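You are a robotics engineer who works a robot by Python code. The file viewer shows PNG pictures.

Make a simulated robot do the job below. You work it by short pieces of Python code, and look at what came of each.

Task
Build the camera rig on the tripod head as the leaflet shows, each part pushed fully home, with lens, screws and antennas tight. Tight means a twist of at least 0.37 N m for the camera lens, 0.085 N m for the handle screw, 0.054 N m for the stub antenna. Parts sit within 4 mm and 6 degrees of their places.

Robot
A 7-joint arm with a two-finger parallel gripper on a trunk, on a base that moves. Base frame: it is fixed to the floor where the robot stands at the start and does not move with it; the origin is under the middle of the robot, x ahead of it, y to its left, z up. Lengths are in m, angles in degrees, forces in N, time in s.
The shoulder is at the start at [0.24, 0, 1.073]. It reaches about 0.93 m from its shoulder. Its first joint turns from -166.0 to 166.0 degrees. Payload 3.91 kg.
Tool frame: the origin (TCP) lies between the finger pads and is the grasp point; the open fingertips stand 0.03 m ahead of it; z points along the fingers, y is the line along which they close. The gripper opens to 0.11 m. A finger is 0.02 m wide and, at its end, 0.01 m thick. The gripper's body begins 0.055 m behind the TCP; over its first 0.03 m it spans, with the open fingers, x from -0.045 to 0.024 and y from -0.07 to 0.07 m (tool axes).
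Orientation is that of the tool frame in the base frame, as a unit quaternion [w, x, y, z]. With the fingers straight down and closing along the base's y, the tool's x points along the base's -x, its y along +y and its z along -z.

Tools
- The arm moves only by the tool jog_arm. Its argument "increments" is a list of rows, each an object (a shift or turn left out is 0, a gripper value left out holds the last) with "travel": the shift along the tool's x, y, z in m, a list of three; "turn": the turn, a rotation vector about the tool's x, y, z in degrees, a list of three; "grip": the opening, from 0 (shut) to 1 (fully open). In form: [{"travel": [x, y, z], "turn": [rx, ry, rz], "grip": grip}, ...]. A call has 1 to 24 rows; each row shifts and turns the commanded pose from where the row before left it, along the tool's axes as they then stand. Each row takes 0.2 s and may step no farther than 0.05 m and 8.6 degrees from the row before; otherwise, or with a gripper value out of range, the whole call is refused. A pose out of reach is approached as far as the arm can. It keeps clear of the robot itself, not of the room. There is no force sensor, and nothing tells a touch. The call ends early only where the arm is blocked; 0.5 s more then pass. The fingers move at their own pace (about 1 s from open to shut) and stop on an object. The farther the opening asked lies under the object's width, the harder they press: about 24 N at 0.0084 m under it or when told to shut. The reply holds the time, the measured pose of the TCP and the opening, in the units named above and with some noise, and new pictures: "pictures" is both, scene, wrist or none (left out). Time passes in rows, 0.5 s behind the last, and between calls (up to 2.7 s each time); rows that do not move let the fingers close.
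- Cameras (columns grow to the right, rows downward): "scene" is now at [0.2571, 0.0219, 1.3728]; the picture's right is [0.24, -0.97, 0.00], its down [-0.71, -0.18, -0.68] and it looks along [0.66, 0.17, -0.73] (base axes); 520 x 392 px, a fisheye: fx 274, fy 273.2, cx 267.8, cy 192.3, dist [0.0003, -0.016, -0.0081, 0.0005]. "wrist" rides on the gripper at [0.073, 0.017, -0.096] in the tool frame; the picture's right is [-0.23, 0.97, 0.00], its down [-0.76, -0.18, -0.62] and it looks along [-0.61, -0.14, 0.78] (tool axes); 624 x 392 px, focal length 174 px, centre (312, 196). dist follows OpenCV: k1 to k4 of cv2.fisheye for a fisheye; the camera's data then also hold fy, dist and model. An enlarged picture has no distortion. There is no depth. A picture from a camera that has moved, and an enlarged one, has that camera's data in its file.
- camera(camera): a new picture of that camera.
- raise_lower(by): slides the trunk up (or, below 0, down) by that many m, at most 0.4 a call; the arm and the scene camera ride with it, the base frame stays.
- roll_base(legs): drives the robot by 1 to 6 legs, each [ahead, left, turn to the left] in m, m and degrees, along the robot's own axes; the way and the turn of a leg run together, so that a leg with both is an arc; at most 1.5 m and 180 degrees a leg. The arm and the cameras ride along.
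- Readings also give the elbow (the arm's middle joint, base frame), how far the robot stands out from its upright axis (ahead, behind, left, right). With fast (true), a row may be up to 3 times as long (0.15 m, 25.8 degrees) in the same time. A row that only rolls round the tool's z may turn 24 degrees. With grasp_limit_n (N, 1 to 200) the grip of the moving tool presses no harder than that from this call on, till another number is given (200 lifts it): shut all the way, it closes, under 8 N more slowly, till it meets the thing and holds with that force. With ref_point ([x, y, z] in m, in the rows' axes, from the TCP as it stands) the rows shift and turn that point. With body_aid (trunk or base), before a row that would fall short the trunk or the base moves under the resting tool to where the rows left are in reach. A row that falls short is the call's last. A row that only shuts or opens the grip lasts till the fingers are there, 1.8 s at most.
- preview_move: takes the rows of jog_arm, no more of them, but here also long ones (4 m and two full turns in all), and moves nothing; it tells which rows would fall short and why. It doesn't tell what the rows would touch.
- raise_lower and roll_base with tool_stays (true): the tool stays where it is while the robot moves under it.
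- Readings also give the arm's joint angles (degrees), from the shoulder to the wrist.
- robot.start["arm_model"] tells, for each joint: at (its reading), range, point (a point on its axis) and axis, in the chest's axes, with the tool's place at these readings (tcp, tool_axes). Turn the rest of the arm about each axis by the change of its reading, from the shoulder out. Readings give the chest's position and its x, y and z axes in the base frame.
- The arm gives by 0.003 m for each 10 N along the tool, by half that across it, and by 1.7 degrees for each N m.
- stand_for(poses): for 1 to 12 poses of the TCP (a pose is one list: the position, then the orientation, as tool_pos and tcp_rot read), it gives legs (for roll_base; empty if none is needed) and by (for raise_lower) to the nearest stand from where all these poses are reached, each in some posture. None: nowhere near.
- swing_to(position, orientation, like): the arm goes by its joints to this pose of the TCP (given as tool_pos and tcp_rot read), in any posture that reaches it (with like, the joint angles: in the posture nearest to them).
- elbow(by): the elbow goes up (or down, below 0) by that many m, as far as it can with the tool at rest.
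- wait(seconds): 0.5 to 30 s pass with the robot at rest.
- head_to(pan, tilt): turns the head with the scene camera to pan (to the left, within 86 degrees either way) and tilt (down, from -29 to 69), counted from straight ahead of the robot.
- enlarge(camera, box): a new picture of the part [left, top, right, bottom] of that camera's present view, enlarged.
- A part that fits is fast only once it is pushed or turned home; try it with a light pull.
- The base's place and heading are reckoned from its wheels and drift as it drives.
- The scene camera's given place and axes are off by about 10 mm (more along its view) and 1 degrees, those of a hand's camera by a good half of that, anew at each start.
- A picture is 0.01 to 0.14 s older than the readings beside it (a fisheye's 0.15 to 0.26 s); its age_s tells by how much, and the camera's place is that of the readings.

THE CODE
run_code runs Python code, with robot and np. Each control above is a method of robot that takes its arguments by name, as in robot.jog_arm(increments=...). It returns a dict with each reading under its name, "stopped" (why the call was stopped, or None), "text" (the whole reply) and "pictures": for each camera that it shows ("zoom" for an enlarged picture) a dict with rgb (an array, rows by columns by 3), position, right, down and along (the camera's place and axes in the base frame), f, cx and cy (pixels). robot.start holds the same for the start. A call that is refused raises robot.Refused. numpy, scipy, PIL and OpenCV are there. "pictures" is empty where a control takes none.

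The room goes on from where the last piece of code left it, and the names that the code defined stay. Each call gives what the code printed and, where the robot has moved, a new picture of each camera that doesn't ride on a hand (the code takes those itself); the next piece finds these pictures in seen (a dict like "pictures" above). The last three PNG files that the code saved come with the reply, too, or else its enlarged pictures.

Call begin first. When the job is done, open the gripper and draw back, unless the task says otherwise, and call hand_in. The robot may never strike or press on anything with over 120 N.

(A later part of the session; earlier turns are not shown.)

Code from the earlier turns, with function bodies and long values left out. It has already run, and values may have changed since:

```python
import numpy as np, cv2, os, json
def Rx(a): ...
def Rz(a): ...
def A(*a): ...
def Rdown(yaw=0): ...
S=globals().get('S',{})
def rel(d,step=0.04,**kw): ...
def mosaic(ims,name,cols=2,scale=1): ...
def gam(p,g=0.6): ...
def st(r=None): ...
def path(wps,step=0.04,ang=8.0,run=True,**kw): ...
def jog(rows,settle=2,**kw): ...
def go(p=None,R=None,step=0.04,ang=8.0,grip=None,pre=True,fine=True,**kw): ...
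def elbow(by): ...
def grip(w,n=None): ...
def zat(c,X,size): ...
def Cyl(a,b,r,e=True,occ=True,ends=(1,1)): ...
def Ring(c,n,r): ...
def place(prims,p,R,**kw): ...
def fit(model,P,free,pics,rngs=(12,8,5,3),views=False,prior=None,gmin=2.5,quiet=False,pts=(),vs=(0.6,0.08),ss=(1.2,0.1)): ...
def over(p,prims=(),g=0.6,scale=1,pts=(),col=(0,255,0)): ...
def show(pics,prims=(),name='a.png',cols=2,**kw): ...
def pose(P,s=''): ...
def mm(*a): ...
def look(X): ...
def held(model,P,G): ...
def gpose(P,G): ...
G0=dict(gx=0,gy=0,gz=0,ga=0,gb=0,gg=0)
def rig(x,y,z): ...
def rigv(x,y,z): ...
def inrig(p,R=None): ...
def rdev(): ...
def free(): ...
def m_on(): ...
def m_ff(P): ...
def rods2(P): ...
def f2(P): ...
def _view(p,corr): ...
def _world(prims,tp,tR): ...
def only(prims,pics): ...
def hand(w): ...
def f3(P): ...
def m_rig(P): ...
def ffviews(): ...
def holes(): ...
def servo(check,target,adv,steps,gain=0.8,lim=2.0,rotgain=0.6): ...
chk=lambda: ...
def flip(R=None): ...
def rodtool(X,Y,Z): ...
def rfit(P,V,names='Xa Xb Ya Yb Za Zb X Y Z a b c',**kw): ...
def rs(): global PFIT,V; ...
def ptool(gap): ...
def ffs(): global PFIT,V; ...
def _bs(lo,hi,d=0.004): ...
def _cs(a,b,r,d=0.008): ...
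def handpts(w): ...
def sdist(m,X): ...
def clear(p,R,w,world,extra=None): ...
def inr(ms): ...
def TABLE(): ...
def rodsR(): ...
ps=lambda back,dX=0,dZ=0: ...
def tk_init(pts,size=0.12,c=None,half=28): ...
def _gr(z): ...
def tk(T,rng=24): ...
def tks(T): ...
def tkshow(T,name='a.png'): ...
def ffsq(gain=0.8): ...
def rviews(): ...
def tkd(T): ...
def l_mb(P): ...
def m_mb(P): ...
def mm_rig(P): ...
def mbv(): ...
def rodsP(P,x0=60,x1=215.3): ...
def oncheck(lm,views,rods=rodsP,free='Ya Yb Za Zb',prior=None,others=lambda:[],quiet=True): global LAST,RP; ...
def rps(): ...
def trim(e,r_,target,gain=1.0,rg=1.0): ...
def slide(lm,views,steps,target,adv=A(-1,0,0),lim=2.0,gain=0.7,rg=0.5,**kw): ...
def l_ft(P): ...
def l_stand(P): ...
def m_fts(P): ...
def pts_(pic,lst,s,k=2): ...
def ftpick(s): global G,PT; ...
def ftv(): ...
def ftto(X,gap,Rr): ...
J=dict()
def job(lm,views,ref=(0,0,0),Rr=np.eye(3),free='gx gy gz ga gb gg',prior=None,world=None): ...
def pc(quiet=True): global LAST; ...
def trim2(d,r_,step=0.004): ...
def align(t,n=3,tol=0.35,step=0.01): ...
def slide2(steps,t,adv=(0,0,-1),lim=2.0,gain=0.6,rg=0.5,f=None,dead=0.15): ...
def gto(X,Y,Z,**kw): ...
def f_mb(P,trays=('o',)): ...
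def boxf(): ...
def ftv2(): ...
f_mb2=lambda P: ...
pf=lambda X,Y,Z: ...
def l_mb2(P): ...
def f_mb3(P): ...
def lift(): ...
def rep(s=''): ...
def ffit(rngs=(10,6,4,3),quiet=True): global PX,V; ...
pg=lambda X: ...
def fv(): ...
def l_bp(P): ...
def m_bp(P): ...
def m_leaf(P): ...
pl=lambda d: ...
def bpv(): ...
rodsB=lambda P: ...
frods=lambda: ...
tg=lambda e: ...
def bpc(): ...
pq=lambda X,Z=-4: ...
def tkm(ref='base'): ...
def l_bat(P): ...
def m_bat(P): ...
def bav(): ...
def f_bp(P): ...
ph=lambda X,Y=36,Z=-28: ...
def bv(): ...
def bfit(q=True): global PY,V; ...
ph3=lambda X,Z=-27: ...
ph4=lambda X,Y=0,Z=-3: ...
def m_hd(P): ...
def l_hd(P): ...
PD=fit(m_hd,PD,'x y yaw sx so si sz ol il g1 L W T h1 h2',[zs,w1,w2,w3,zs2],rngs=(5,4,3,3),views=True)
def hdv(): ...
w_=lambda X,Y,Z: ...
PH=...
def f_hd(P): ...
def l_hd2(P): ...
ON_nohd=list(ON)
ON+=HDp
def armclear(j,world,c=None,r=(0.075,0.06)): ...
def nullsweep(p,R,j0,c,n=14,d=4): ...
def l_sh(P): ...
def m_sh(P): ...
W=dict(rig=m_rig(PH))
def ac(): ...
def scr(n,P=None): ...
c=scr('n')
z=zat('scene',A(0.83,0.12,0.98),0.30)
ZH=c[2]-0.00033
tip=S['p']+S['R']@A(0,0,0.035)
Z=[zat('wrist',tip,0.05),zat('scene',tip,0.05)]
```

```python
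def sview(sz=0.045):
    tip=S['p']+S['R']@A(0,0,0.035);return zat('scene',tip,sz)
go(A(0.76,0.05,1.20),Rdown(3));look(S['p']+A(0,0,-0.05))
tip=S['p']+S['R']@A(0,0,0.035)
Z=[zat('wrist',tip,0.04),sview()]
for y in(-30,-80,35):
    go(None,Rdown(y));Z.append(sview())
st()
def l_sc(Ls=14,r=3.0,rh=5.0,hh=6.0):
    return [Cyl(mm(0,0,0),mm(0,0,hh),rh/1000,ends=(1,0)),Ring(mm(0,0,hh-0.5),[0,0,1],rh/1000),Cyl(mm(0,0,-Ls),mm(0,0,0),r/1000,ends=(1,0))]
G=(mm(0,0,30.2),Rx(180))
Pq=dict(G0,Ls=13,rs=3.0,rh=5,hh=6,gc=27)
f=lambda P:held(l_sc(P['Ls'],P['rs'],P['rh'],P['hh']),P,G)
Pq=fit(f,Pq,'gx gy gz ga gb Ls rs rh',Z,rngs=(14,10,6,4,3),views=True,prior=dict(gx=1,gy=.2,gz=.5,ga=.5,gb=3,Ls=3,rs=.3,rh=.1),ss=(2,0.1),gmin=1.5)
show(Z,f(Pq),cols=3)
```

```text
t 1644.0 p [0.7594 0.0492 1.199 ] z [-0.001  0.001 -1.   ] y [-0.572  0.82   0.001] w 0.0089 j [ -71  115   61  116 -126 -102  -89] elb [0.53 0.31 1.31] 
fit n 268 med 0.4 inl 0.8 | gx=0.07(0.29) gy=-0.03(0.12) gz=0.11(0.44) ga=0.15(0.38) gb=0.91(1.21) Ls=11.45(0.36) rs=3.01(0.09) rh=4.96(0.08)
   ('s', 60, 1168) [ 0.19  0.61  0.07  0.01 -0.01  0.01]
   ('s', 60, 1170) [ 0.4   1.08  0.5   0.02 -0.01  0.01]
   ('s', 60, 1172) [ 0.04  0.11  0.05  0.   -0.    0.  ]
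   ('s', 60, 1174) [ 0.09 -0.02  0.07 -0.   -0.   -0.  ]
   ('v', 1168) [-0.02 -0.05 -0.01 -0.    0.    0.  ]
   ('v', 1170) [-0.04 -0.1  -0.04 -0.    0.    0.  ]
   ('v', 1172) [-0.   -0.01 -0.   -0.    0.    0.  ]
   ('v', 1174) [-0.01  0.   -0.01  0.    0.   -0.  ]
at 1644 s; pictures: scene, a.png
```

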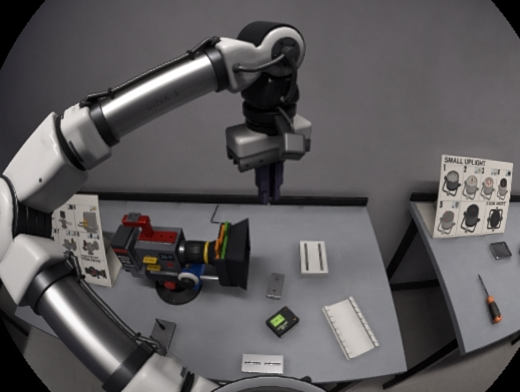

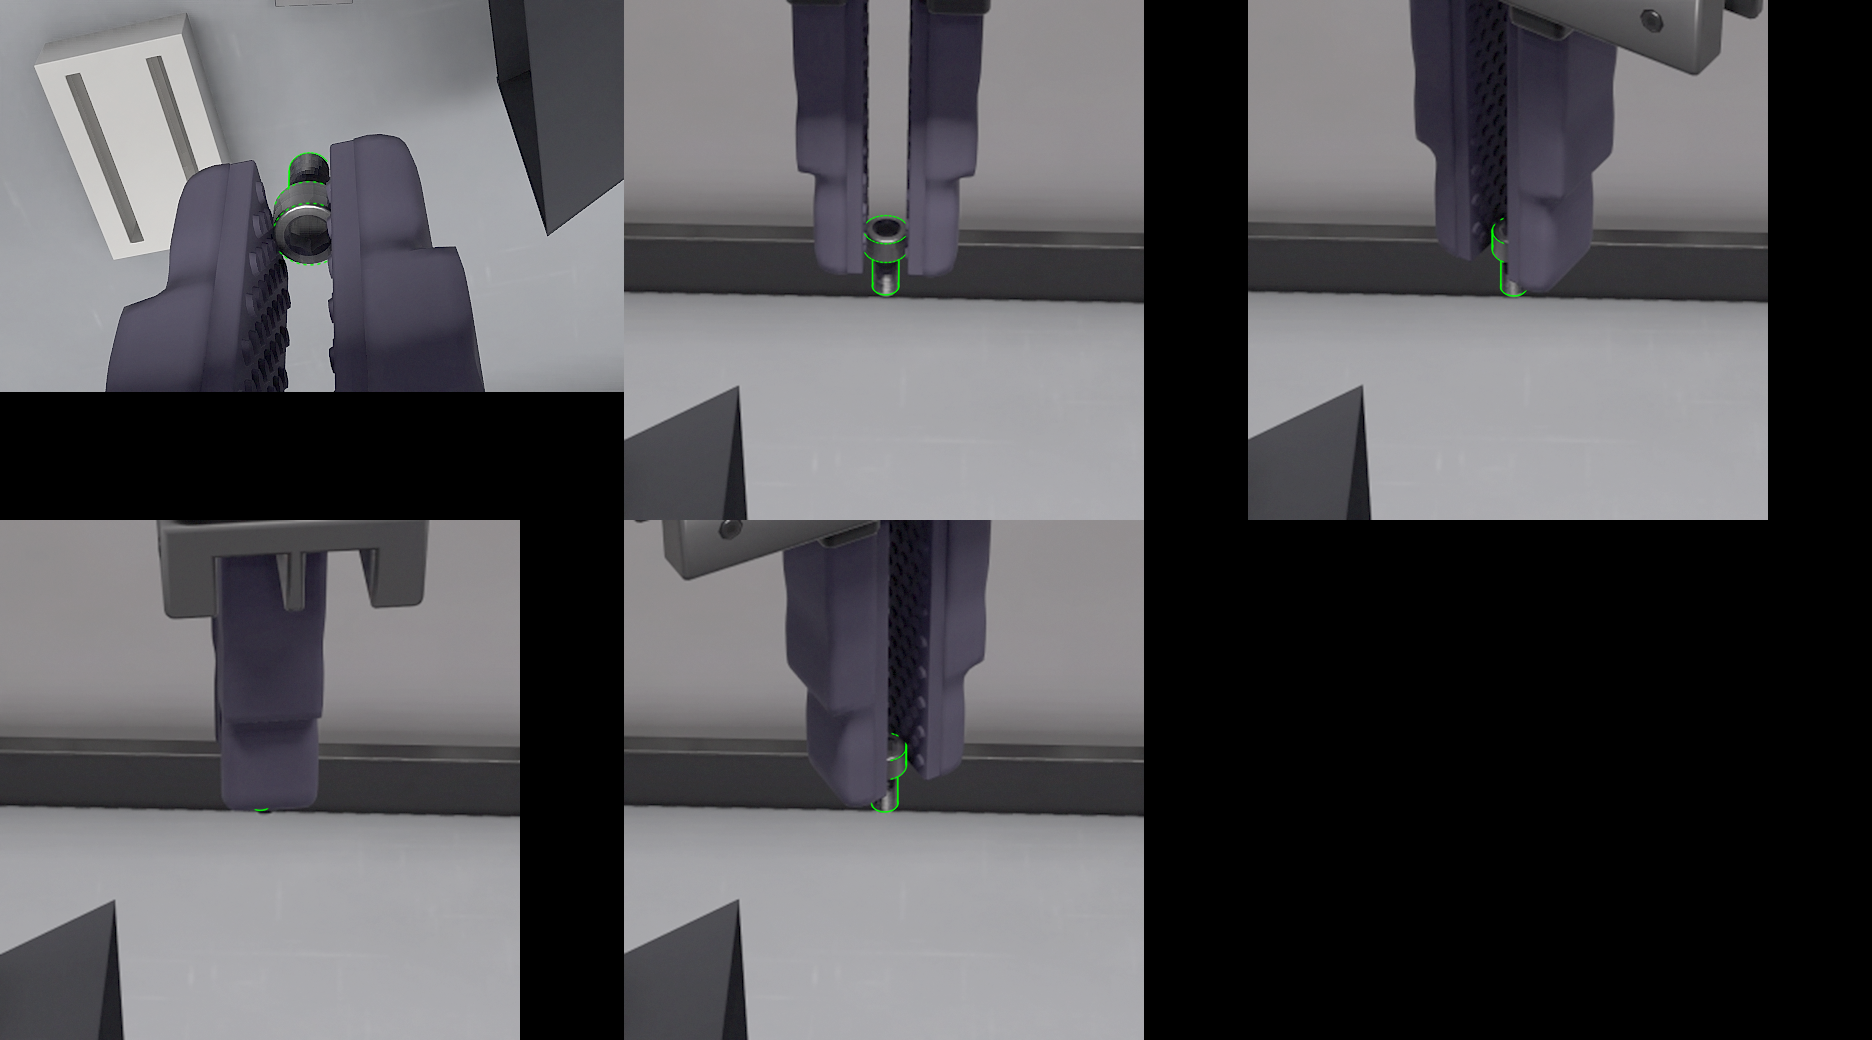

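```python
Pq['gb']=0.5;G=gpose(Pq,G);LS=11.7
print(G[0],G[1].round(3))
SC=l_sc(LS)
def tool_at(X,Y,Z,yaw):
    """head underside of the held screw at rig X,Y,Z"""
    R=Rdown(yaw);return rig(X,Y,Z)-R@G[0],R
print(path([(A(0.80,0.2,1.14),Rdown(3)),tool_at(38.4,-0.6,170,3),tool_at(38.4,-0.6,128,3)],run=False))
path([(A(0.80,0.2,1.14),Rdown(3)),tool_at(38.4,-0.6,190,3)]);st();print(ac(),clear(*tool_at(38.4,-0.6,108,3),0.01,W))
go(*tool_at(38.4,-0.6,140,3),step=0.02);st();print(ac())
look(rig(38,0,108))
Z=[zat('wrist',rig(25,0,108),0.10),zat('scene',rig(25,0,112),0.11)]
show(Z,m_rig(PH)+held(SC,G0,G))
```

```text
[ 0.0001 -0.      0.0303] [[ 1.    -0.    -0.009]
 [ 0.    -1.     0.003]
 [-0.009 -0.003 -1.   ]]
every row is in reach
t 1646.2 p [0.8191 0.292  1.0902] z [-0.001 -0.004 -1.   ] y [-0.05   0.999 -0.004] w 0.0089 j [ -84  102   78  100 -105  -99  -20] elb [0.47 0.36 1.23] 
{'upper': 306, 'fore': 193} {'finger/rig': 0.8, 'body/rig': 22.1}
t 1648.2 p [0.8187 0.2905 1.0388] z [-0.001  0.003 -1.   ] y [-0.053  0.999  0.003] w 0.0089 j [ -85  100   83  103 -101  -95  -21] elb [0.47 0.37 1.21] 
{'upper': 298, 'fore': 151}
at 1650 s; pictures: scene, a.png
```

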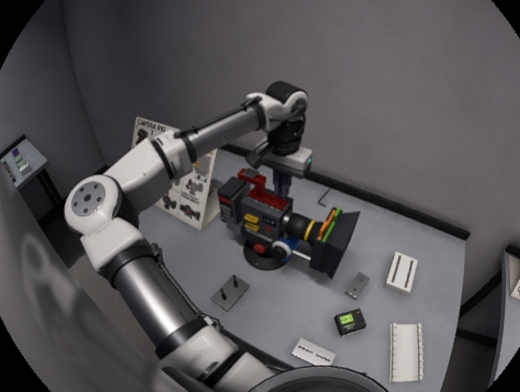

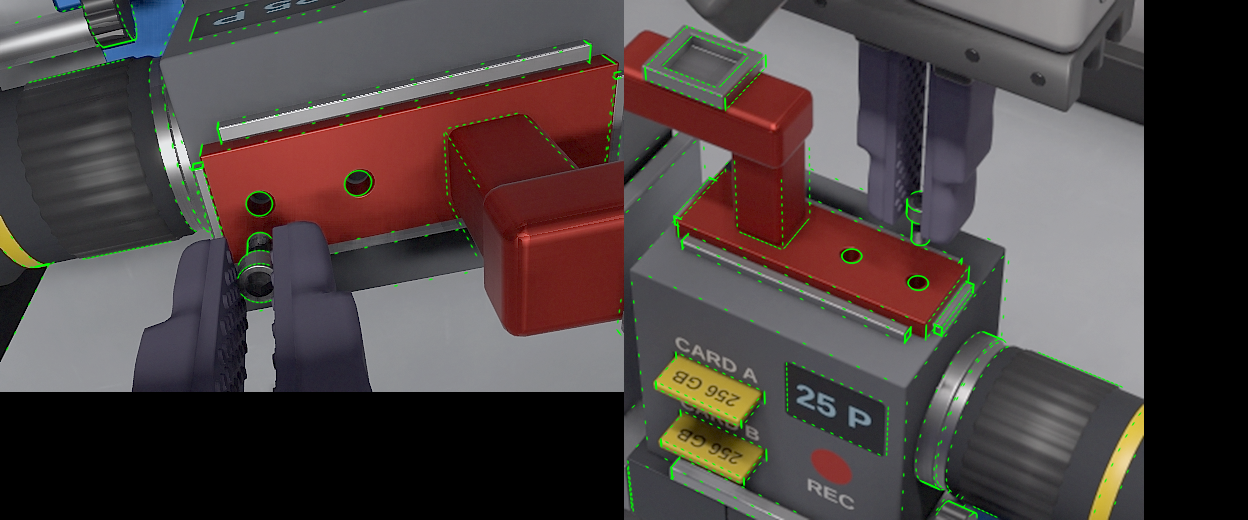

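```python
Za=Z
go(*tool_at(38.4,-0.6,128,33),step=0.01);st()
Zb=[zat('wrist',rig(30,0,108),0.08),zat('scene',rig(28,0,112),0.09)]
ONh=ON[len(ON_nohd):];ON[:]=ON_nohd
def f_h(P):
    hp,hR=pose(P);return m_rig(P)+place(l_hd2(PD),hp+hR@mm(P['X'],P['Y'],P['Z']),hR@Rz(P['c']))
P=dict(PH,X=0.5,Y=-0.7,Z=100,c=0.2)
P=fit(lambda P:f_h(P)+held(SC,G0,G),P,'x y z yaw X Y Z c',Za+Zb,rngs=(8,5,3,2),views=True,prior=dict(z=.5,yaw=.2,Z=.5),gmin=1.5)
show(Zb,f_h(P)+held(SC,G0,G))
mosaic([gam(z) for z in Zb],'b.png',2,1.5)
```

```text
t 1652.1 p [0.8174 0.2903 1.0268] z [ 0.002  0.001 -1.   ] y [-0.545  0.839 -0.   ] w 0.0089 j [ -85   99   85  104 -100  -93  -52] elb [0.47 0.37 1.21] 
fit n 2994 med 0.42 inl 0.87 | x=816.12(0.41) y=329.26(0.40) z=869.05(0.33) yaw=-86.72(0.06) X=0.24(0.09) Y=-0.40(0.13) Z=100.30(0.19) c=0.26(0.12)
   ('s', 61, 1177) [-0.06 -0.23  0.49  0.01 -0.01 -0.01]
   ('s', 61, 1179) [-0.04 -0.26  0.77  0.01  0.01 -0.02]
   ('v', 1177) [ 0.21  0.16 -0.19  0.03  0.01 -0.  ]
   ('v', 1179) [-0.19 -0.04 -0.55 -0.    0.   -0.01]
at 1652 s; pictures: scene, a.png, b.png
```

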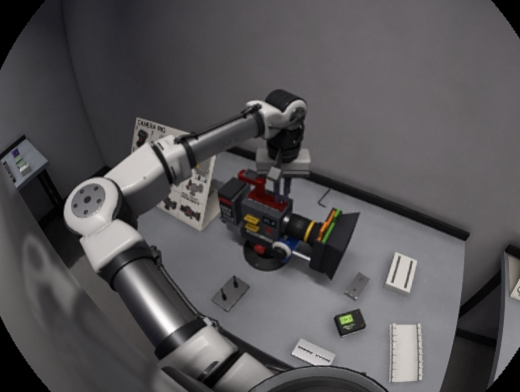

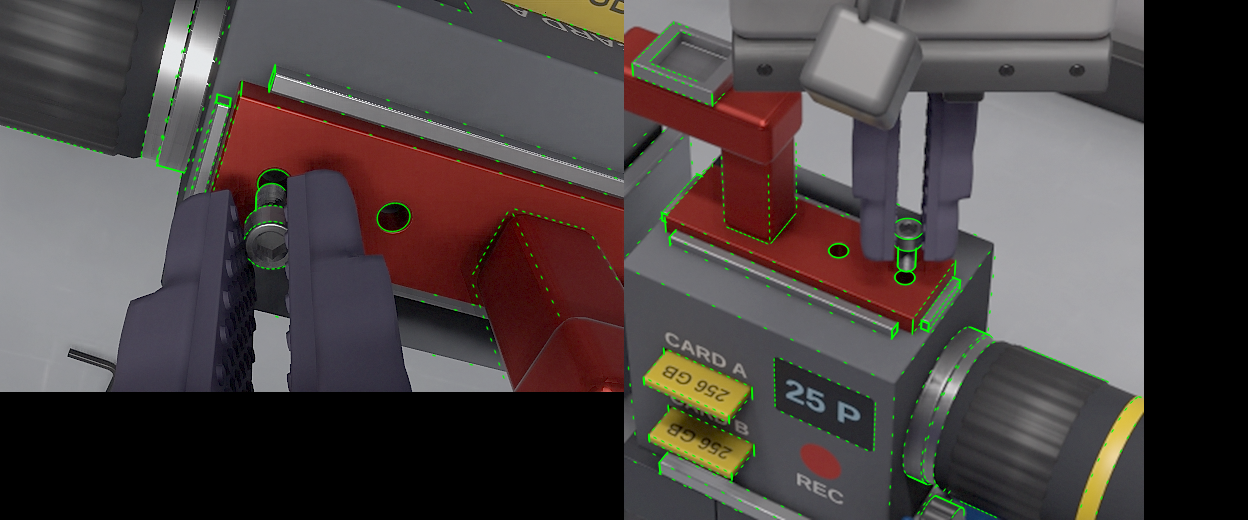

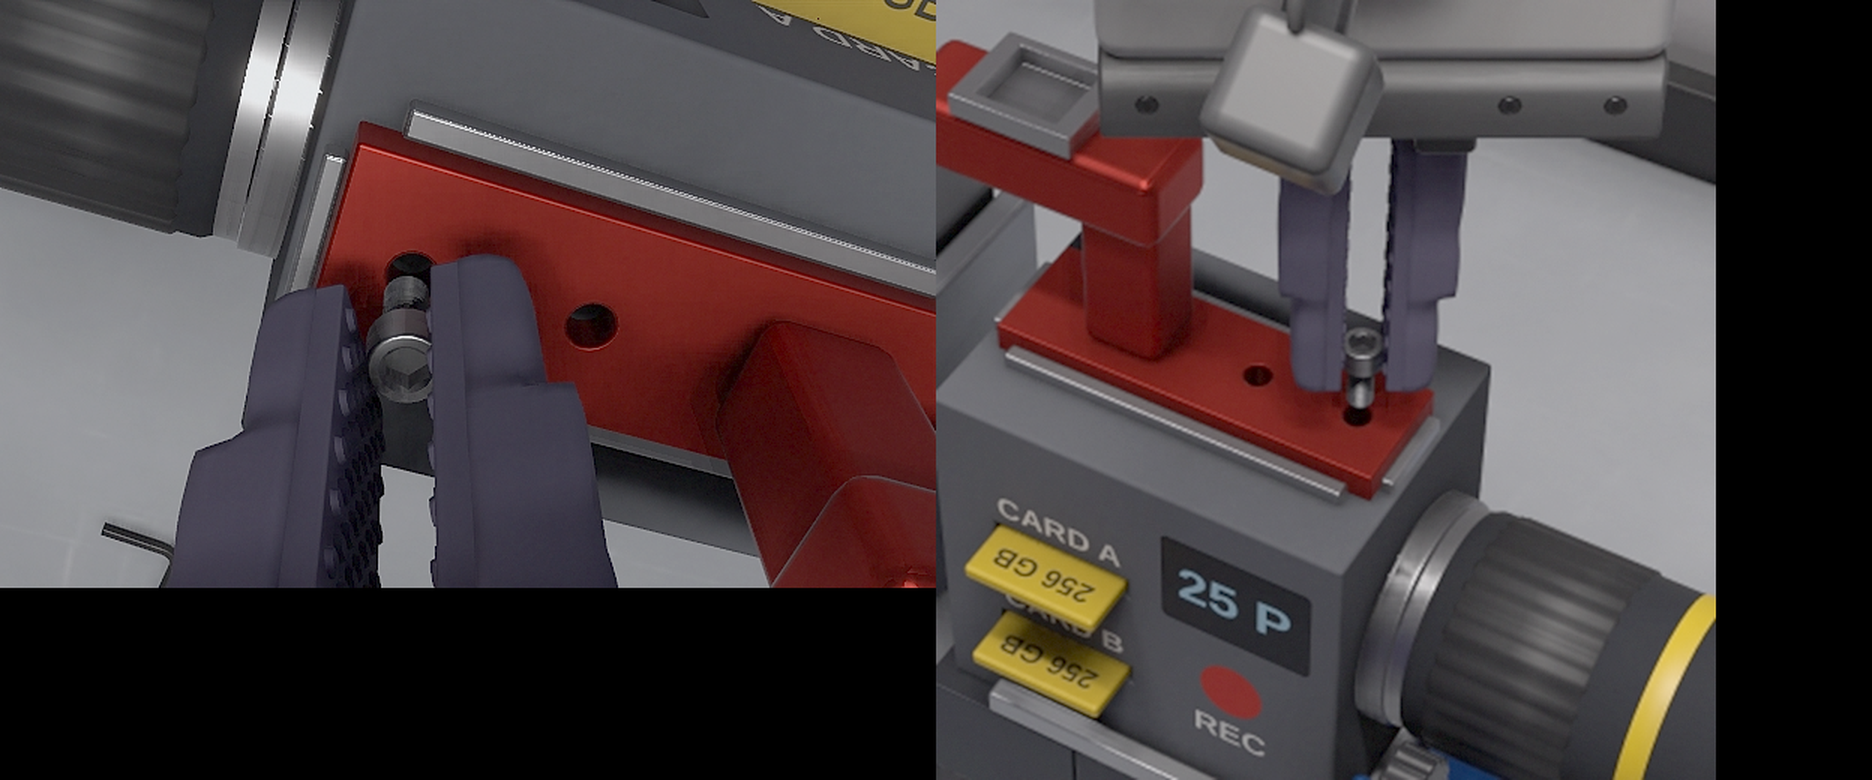

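```python
for k in('x','y','z','yaw'): PH[k]=P[k]
hp,hR=pose(PH);PZ2=dict(P)
def sethd(P):
    ON[len(ON_nohd):]=place(l_hd2(PD),mm(P['X'],P['Y'],P['Z']),Rz(P['c']))
sethd(P);W=dict(rig=m_rig(PH))
def scjob(X,yaw):
    job(SC,lambda:[zat('wrist',rig(X-6,0,108),0.07),zat('scene',rig(X-6,0,112),0.08)],ref=(0,0,-LS),Rr=Rz(np.degrees(np.arctan2(*(hR.T@Rdown(yaw)@G[1])[[1,0],0]))),free='gx gy gz gb',prior=dict(gx=.2,gy=.1,gz=.2,gb=.7))
scjob(38,33)
print(pc(False))
align((38.25,-0.2,109.5),n=3,tol=0.25,step=0.004)
show(*LAST)
```

```text
fit n 1402 med 0.4 inl 0.87 | gx=0.00(0.14) gy=-0.05(0.07) gz=-0.01(0.17) gb=-0.01(0.48)
   ('s', 61, 1179) [-0.05 -0.23  0.85  0.01  0.02 -0.02]
   ('v', 1179) [-0.12  0.02 -0.73 -0.05 -0.01 -0.02]
(array([ 39.21,  -1.14, 115.  ]), array([-0.24, -0.4 , -0.01]))
  at [ 39.22  -1.16 115.05] rot [-0.24 -0.4  -0.02]
  at [ 39.12  -1.38 110.3 ] rot [-0.14 -0.23 -0.05]
  at [ 38.4   -0.12 109.58] rot [-0.17 -0.22 -0.11]
at 1654 s; pictures: scene, a.png
```

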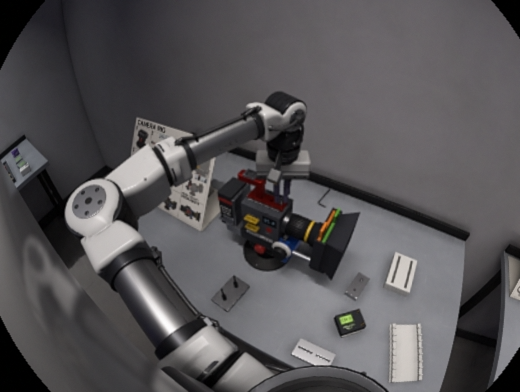

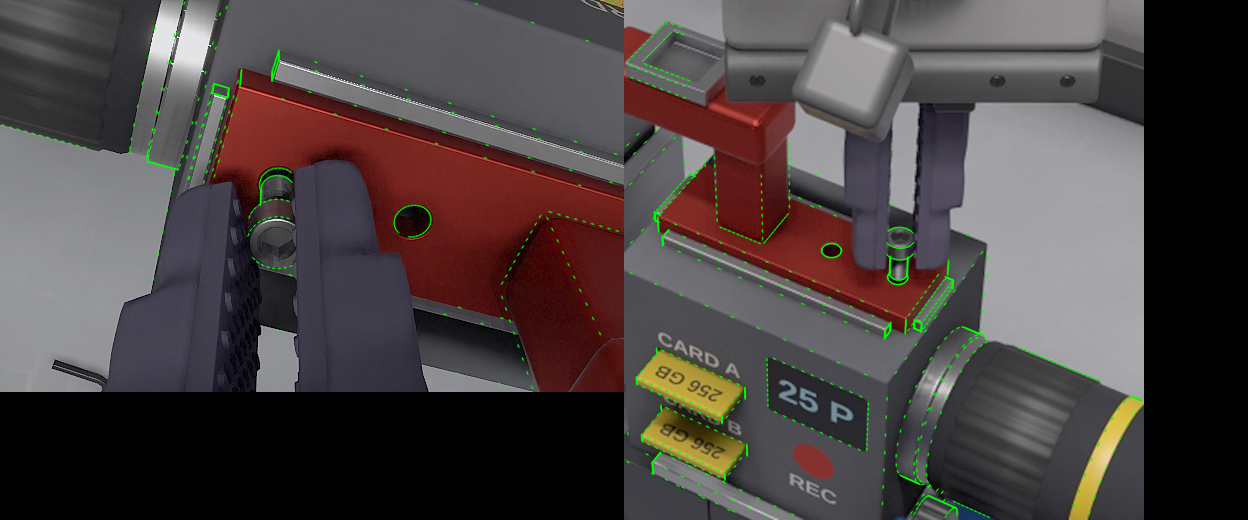

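```python
gz=lambda:'g %.2f %.2f %.2f w %.4f'%(J['P']['gx'],J['P']['gz'],J['P']['gb'],S['w'])
J['prior'].update(gz=.6,gx=.4,gb=1.5)
ok=slide2([1.2,1.2,1.2,1.5,1.5,1.5,1.0,1.0],(38.2,-0.2,100),lim=1.2,f=gz,rg=0.3)
show(*LAST);mosaic([gam(z) for z in LAST[0]],'b.png',2,1.5)
```

```text
at [ 38.58  -0.01 108.48] rot [ 0.03 -0.12 -0.03] lag 0.2 dev [ 1.  -0.1  0.1] [ 0.1 -0.1 -0. ] g -0.00 -0.26 0.21 w 0.0089
  at [ 38.11   0.71 108.41] rot [-0.16 -0.28 -0.03] lag 1.4 dev [0.6 0.9 1.5] [ 0.1 -0.1 -0.1] g -0.09 -0.35 0.46 w 0.0089
  stop: lag
at 1655 s; pictures: scene, a.png, b.png
```

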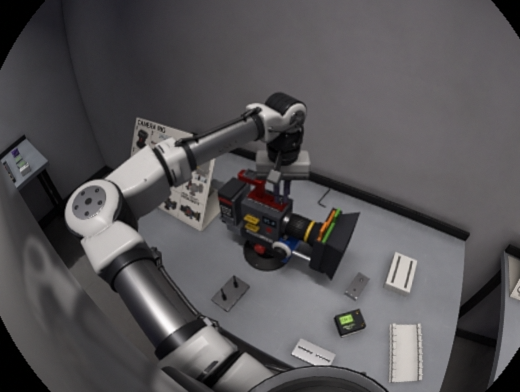

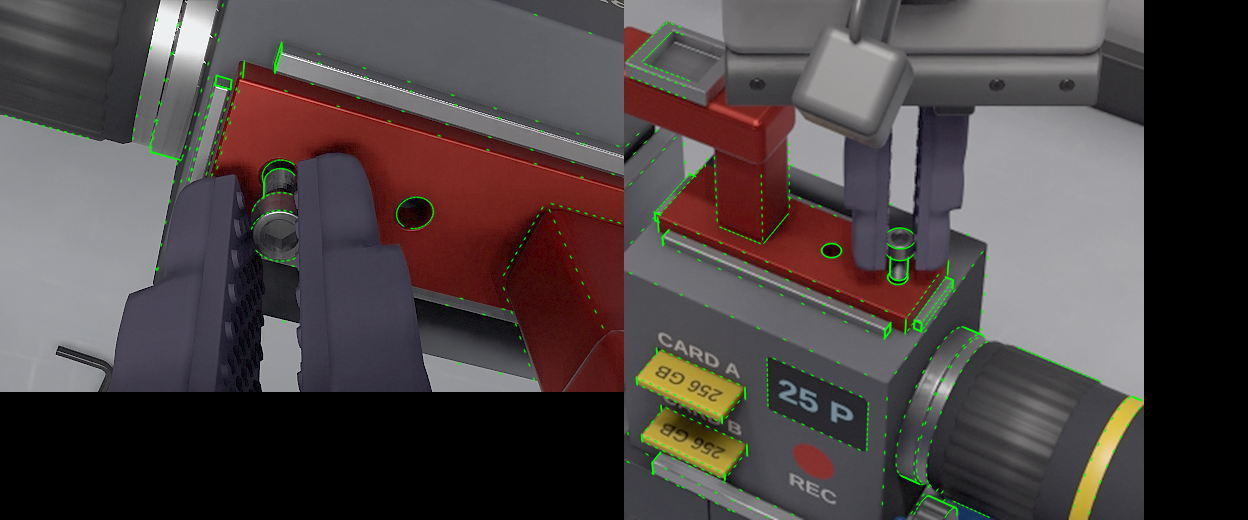

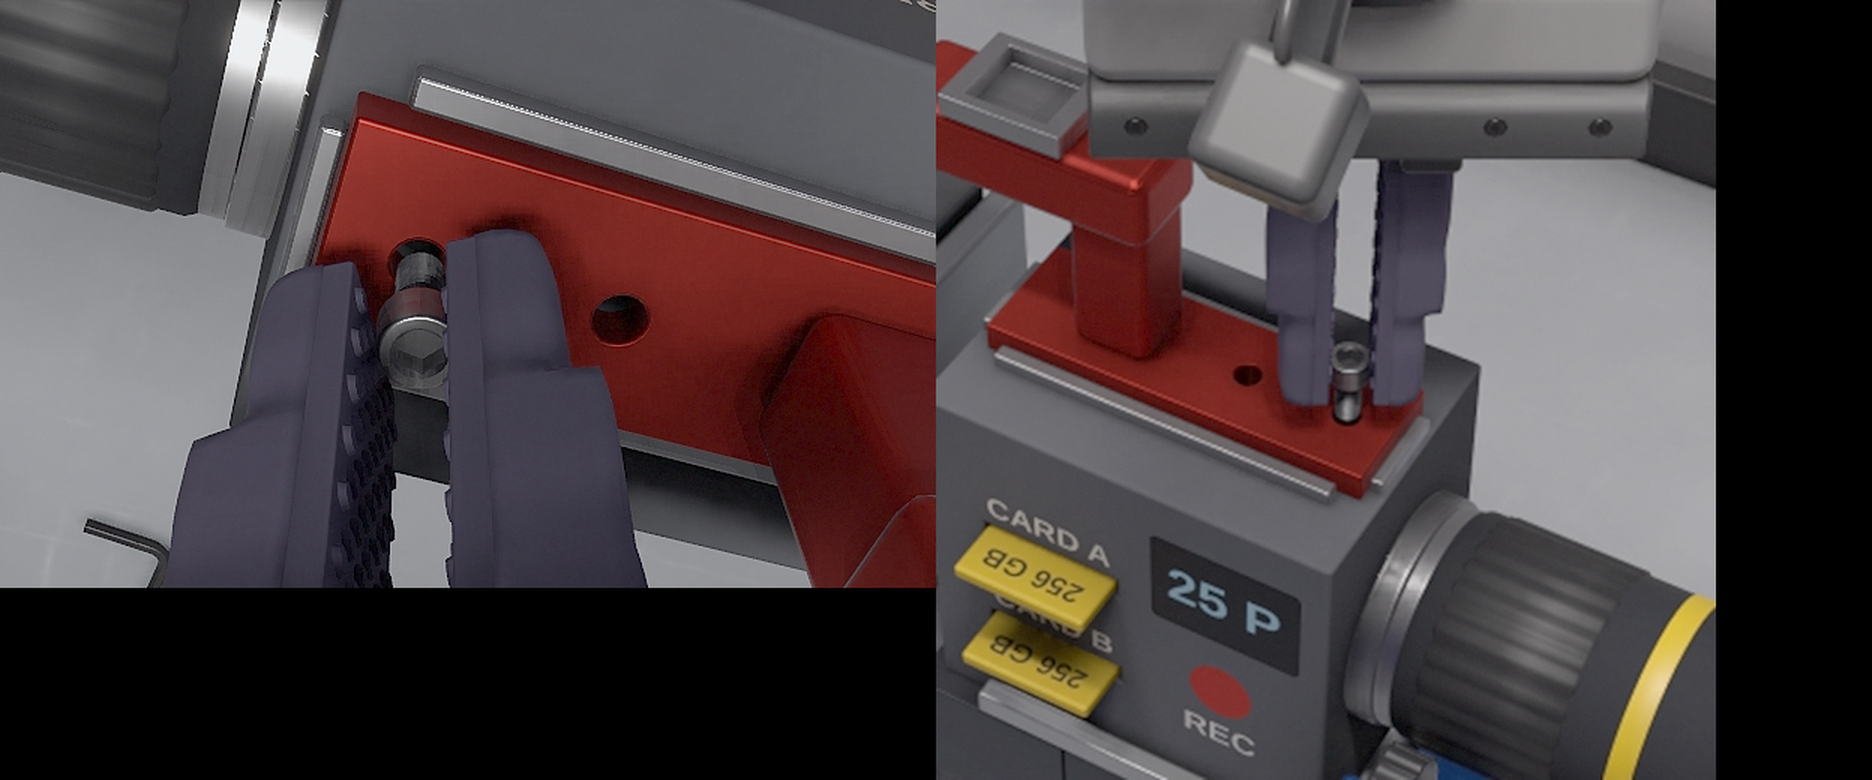

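```python
for d in[(0.0,-0.5,0.7),(0,-0.4,0),(0,-0.3,-0.3)]:
    rel(rigv(*d),step=0.002);e,r_=pc();print(e,r_,rdev()[0].round(2),gz())
    if e[2]<107.7: break
show(*LAST);mosaic([gam(z) for z in LAST[0]],'b.png',2,1.5)
```

```text
[ 38.02   0.83 108.16] [-0.24 -0.34 -0.01] [0.51 1.45 0.79] g -0.10 -0.39 0.57 w 0.0089
[ 38.42  -0.03 108.27] [ 0.02 -0.22  0.  ] [0.78 0.42 1.01] g -0.04 -0.31 0.28 w 0.0089
[ 38.51  -0.2  107.16] [-0.38 -0.42  0.  ] [0.52 0.79 0.29] g -0.03 -0.22 0.65 w 0.0089
at 1657 s; pictures: scene, a.png, b.png
```

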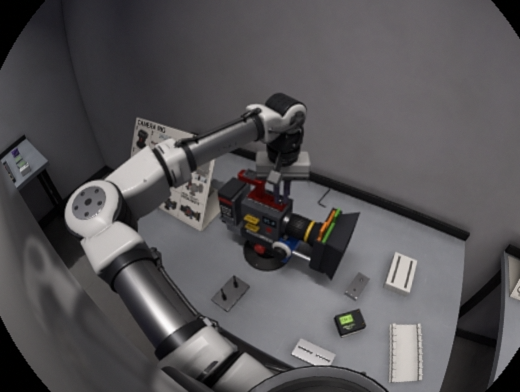

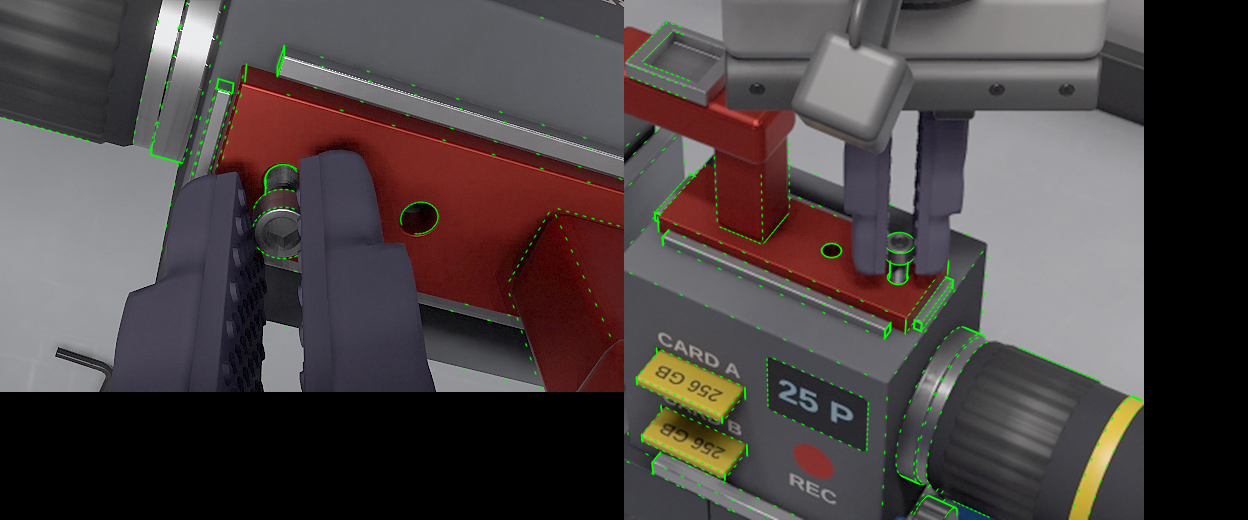

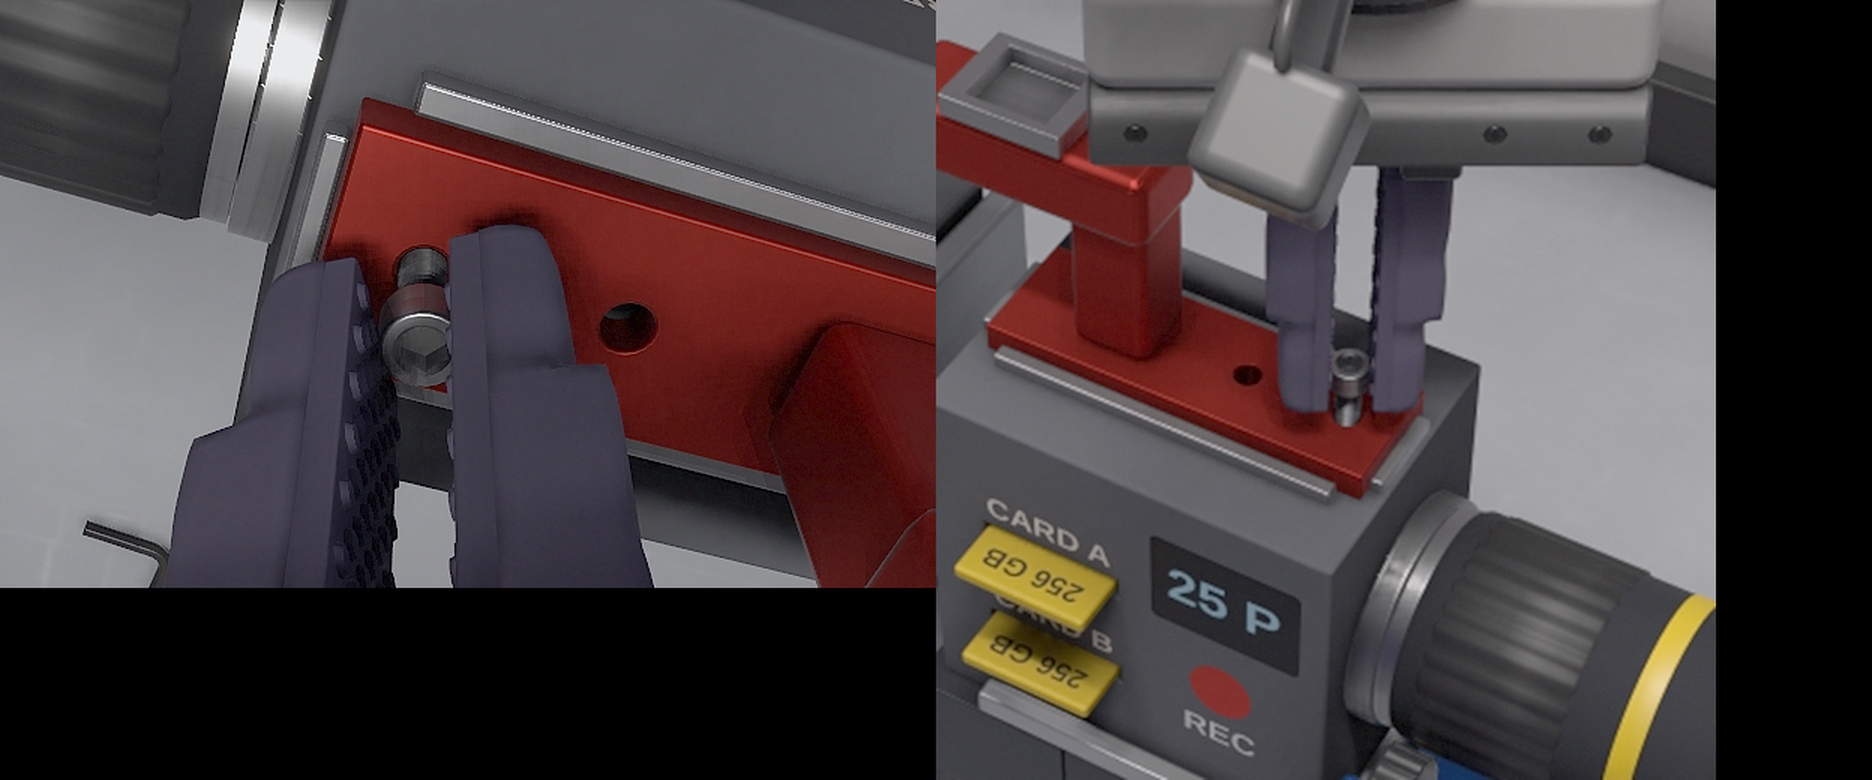

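```python
for d in[(0.2,0.3,-1.5),(0.1,0.2,-1.5),(0,0,-1.5),(0,0,-1.2),(0,0,-1.0),(0,0,-.8),(0,0,-.8),(0,0,-.8),(0,0,-.8)]:
    rel(rigv(*d),step=0.002);e,r_=pc();dv=rdev()[0];print(e,r_,dv.round(2),gz())
    if dv[2]>1.3: break
show(*LAST);mosaic([gam(z) for z in LAST[0]],'b.png',2,1.5);st()
```

```text
[ 38.31  -0.2  105.88] [-0.23 -0.39 -0.07] [0.2  0.75 0.29] g -0.08 -0.32 0.61 w 0.0089
[ 38.46   0.21 103.92] [-0.25 -0.29  0.07] [ 0.48  1.01 -1.24] g -0.13 -0.45 0.56 w 0.0089
[ 38.26  -0.19 102.57] [-0.39 -0.51 -0.05] [-0.44  0.53  0.31] g -0.02 -0.21 0.68 w 0.0089
[ 37.99  -0.4  101.56] [-0.3  -0.43 -0.03] [-0.56  0.73  0.46] g 0.05 0.02 0.65 w 0.0089
[ 37.92  -0.36 101.52] [-0.25 -0.41 -0.05] [-0.56  0.64  1.47] g 0.04 0.02 0.62 w 0.0089
t 1660.7 p [0.8175 0.291  1.0113] z [ 0.007  0.007 -1.   ] y [-0.544  0.839  0.002] w 0.0089 j [-86  99  86 105 -99 -91 -52] elb [0.47 0.37 1.21]
at 1661 s; pictures: scene, a.png, b.png
```

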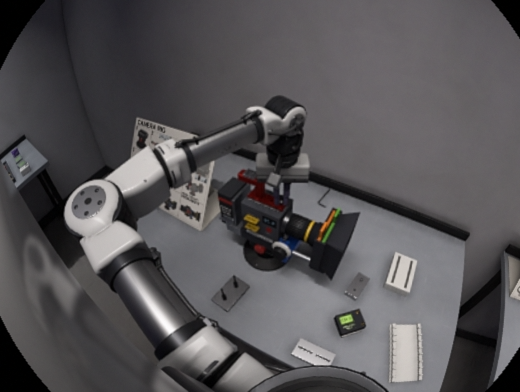

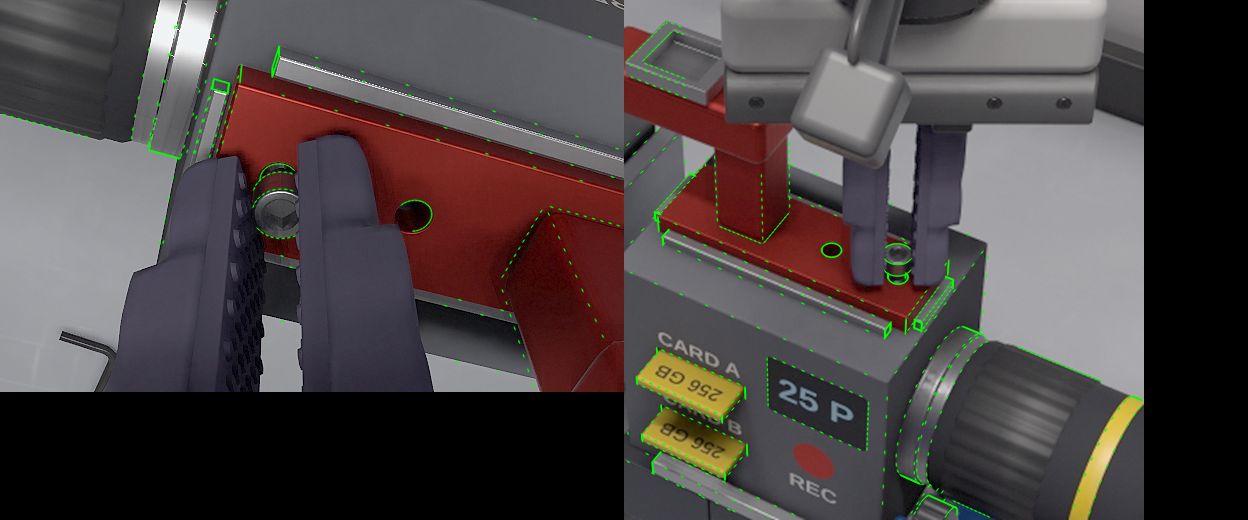

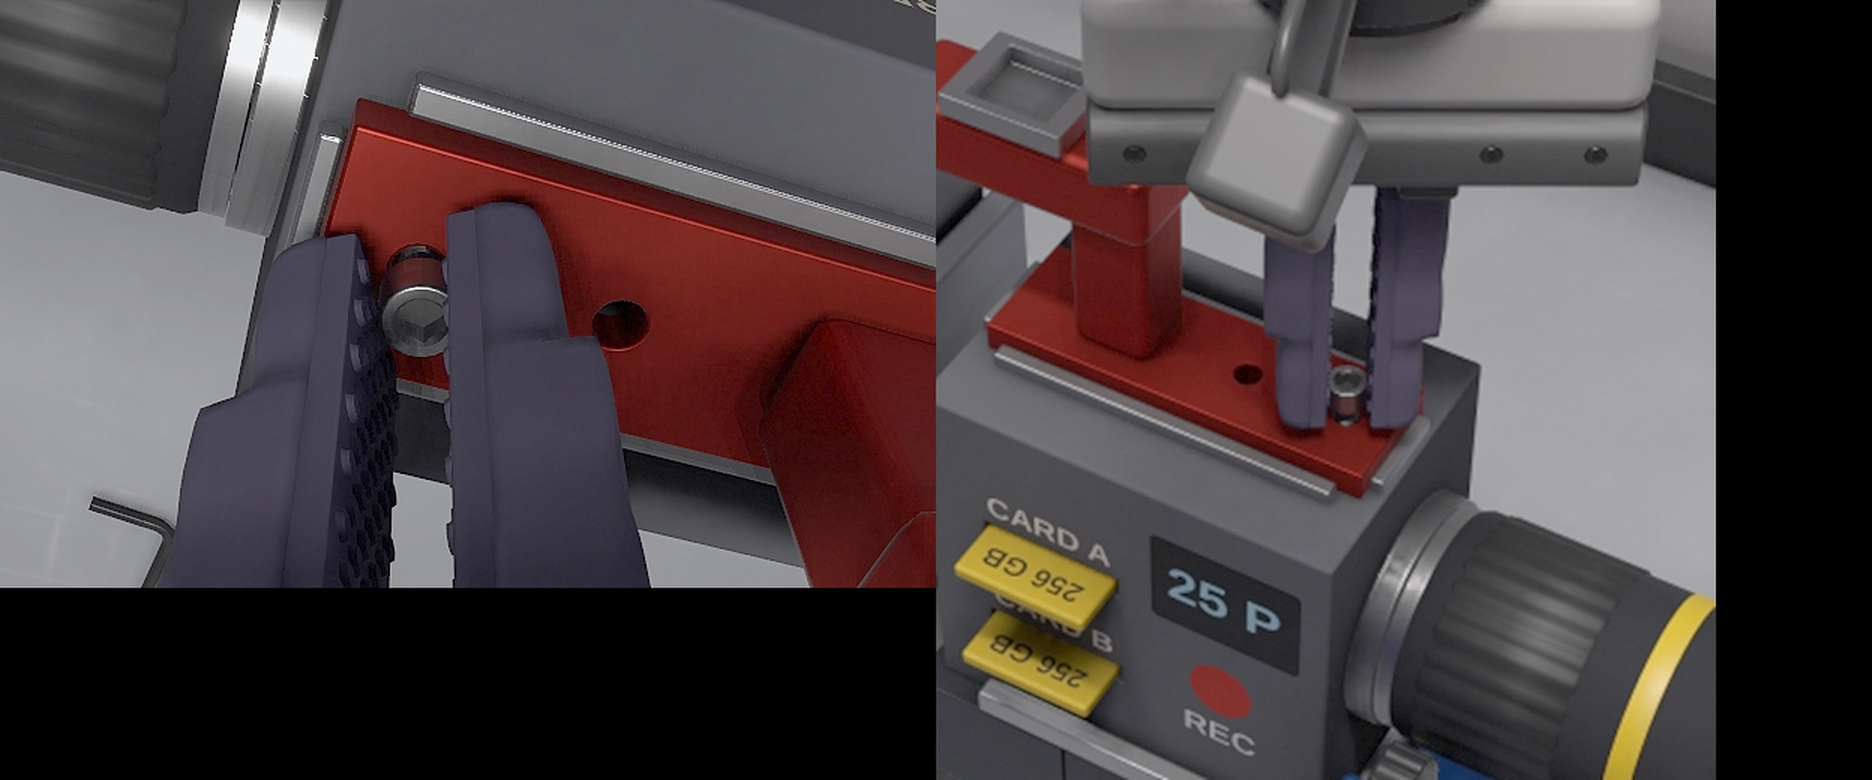

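```python
def yaw_now(R=None):
    R=S['R'] if R is None else R;return np.degrees(np.arctan2(-R[1,0],-R[0,0]))
def rollz(deg,per=12,**kw):
    n=max(1,int(np.ceil(abs(deg)/per)));jog([{'turn':[0,0,deg/n]}]*n,**kw)
def scm(X,scene=True):
    """screw tip by vision"""
    y=yaw_now();J['Rr']=Rz(np.degrees(np.arctan2(*(hR.T@Rdown(y)@G[1])[[1,0],0])))
    e,r_=pc();return 'yaw %.0f j7 %.0f tip %s rot %s dev %s rdev %s %s'%(y,S['j'][6],e,r_,rdev()[0].round(1),rdev()[1].round(2),gz())
print(inrig(S['p']),inrig(S['mp']))
zc_=inrig(S['p'])[2]
go(rig(38.1,-0.3,zc_+0.2),Rdown(33),pre=False,fine=False);print(scm(38))
rollz(-100);print(scm(38))
for k in range(3):
    rollz(60);print(scm(38))
show(*LAST)
```

```text
[ 38.32  -0.77 142.23] [ 37.76  -0.12 143.71]
yaw 33 j7 -52 tip [ 37.92  -0.48 101.51] rot [-0.64 -0.55 -0.08] dev [-0.2 -0.5  1.3] rdev [ 0.21  0.17 -0.11] g 0.04 0.03 0.60 w 0.0089
yaw 133 j7 -150 tip [ 37.91  -0.35 100.75] rot [ 0.25 -0.04  0.12] dev [ 0.7  1.1 -0.6] rdev [0.04 0.04 0.09] g -0.30 -0.46 -0.27 w 0.0091
yaw 73 j7 -91 tip [ 37.84  -0.29 100.95] rot [ 0.19 -0.29 -0.11] dev [ 0.7 -0.5  0.2] rdev [ 0.07 -0.04 -0.07] g -0.32 -0.55 -0.22 w 0.0090
yaw 13 j7 -31 tip [ 37.92  -0.28 100.91] rot [-0.76 -0.36 -0.12] dev [-0.   0.  -0.5] rdev [-0.29 -0.08 -0.22] g -0.32 -0.59 0.03 w 0.0090
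yaw -47 j7 28 tip [ 37.84  -0.17 100.86] rot [-0.46  0.13  0.14] dev [-0.2 -0.2  0.1] rdev [-0.15 -0.06 -0.06] g -0.24 -0.29 -0.18 w 0.0090
at 1668 s; pictures: scene, a.png
```

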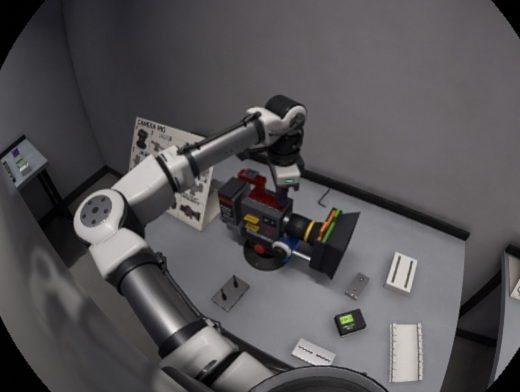

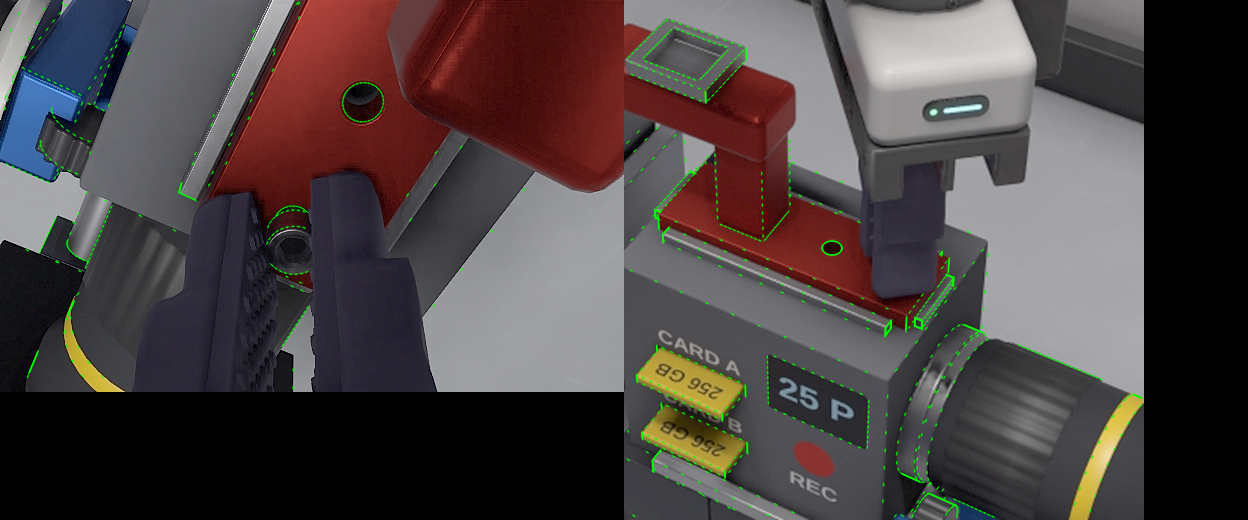

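```python
print(grip(0.0,22))
rel(rigv(-0.1,0,-1.2),step=0.002);print(scm(38))
for k in range(2):
    rollz(50);print(scm(38))
rel(rigv(0,0,-0.4),step=0.002);print(scm(38))
rollz(35);print(scm(38))
show(*LAST)
```

```text
0.0088
yaw -47 j7 28 tip [ 37.75  -0.2  100.98] rot [-0.46  0.33 -0.1 ] dev [-0.1  0.8  1.2] rdev [-0.1   0.17 -0.31] g -0.26 -0.33 -0.18 w 0.0088
yaw -97 j7 78 tip [ 37.61  -0.2  100.82] rot [0.11 0.56 0.01] dev [-0.1  0.3  1.3] rdev [ 0.24  0.29 -0.01] g -0.17 -0.26 -0.24 w 0.0088
yaw -147 j7 128 tip [ 38.12   0.01 100.75] rot [0.54 0.49 0.04] dev [0.5 0.  0.9] rdev [ 0.05 -0.02 -0.05] g 0.08 -0.73 0.09 w 0.0085
yaw -147 j7 128 tip [ 38.1    0.03 100.69] rot [0.63 0.52 0.04] dev [0.5 0.  1.3] rdev [ 0.08 -0.02 -0.05] g 0.08 -0.68 0.16 w 0.0085
yaw 178 j7 163 tip [ 38.02   0.06 100.78] rot [ 0.28 -0.03 -0.14] dev [-0.1  0.3  1. ] rdev [ 0.1  -0.11 -0.25] g -0.24 -0.20 -0.23 w 0.0085
at 1674 s; pictures: scene, a.png
```

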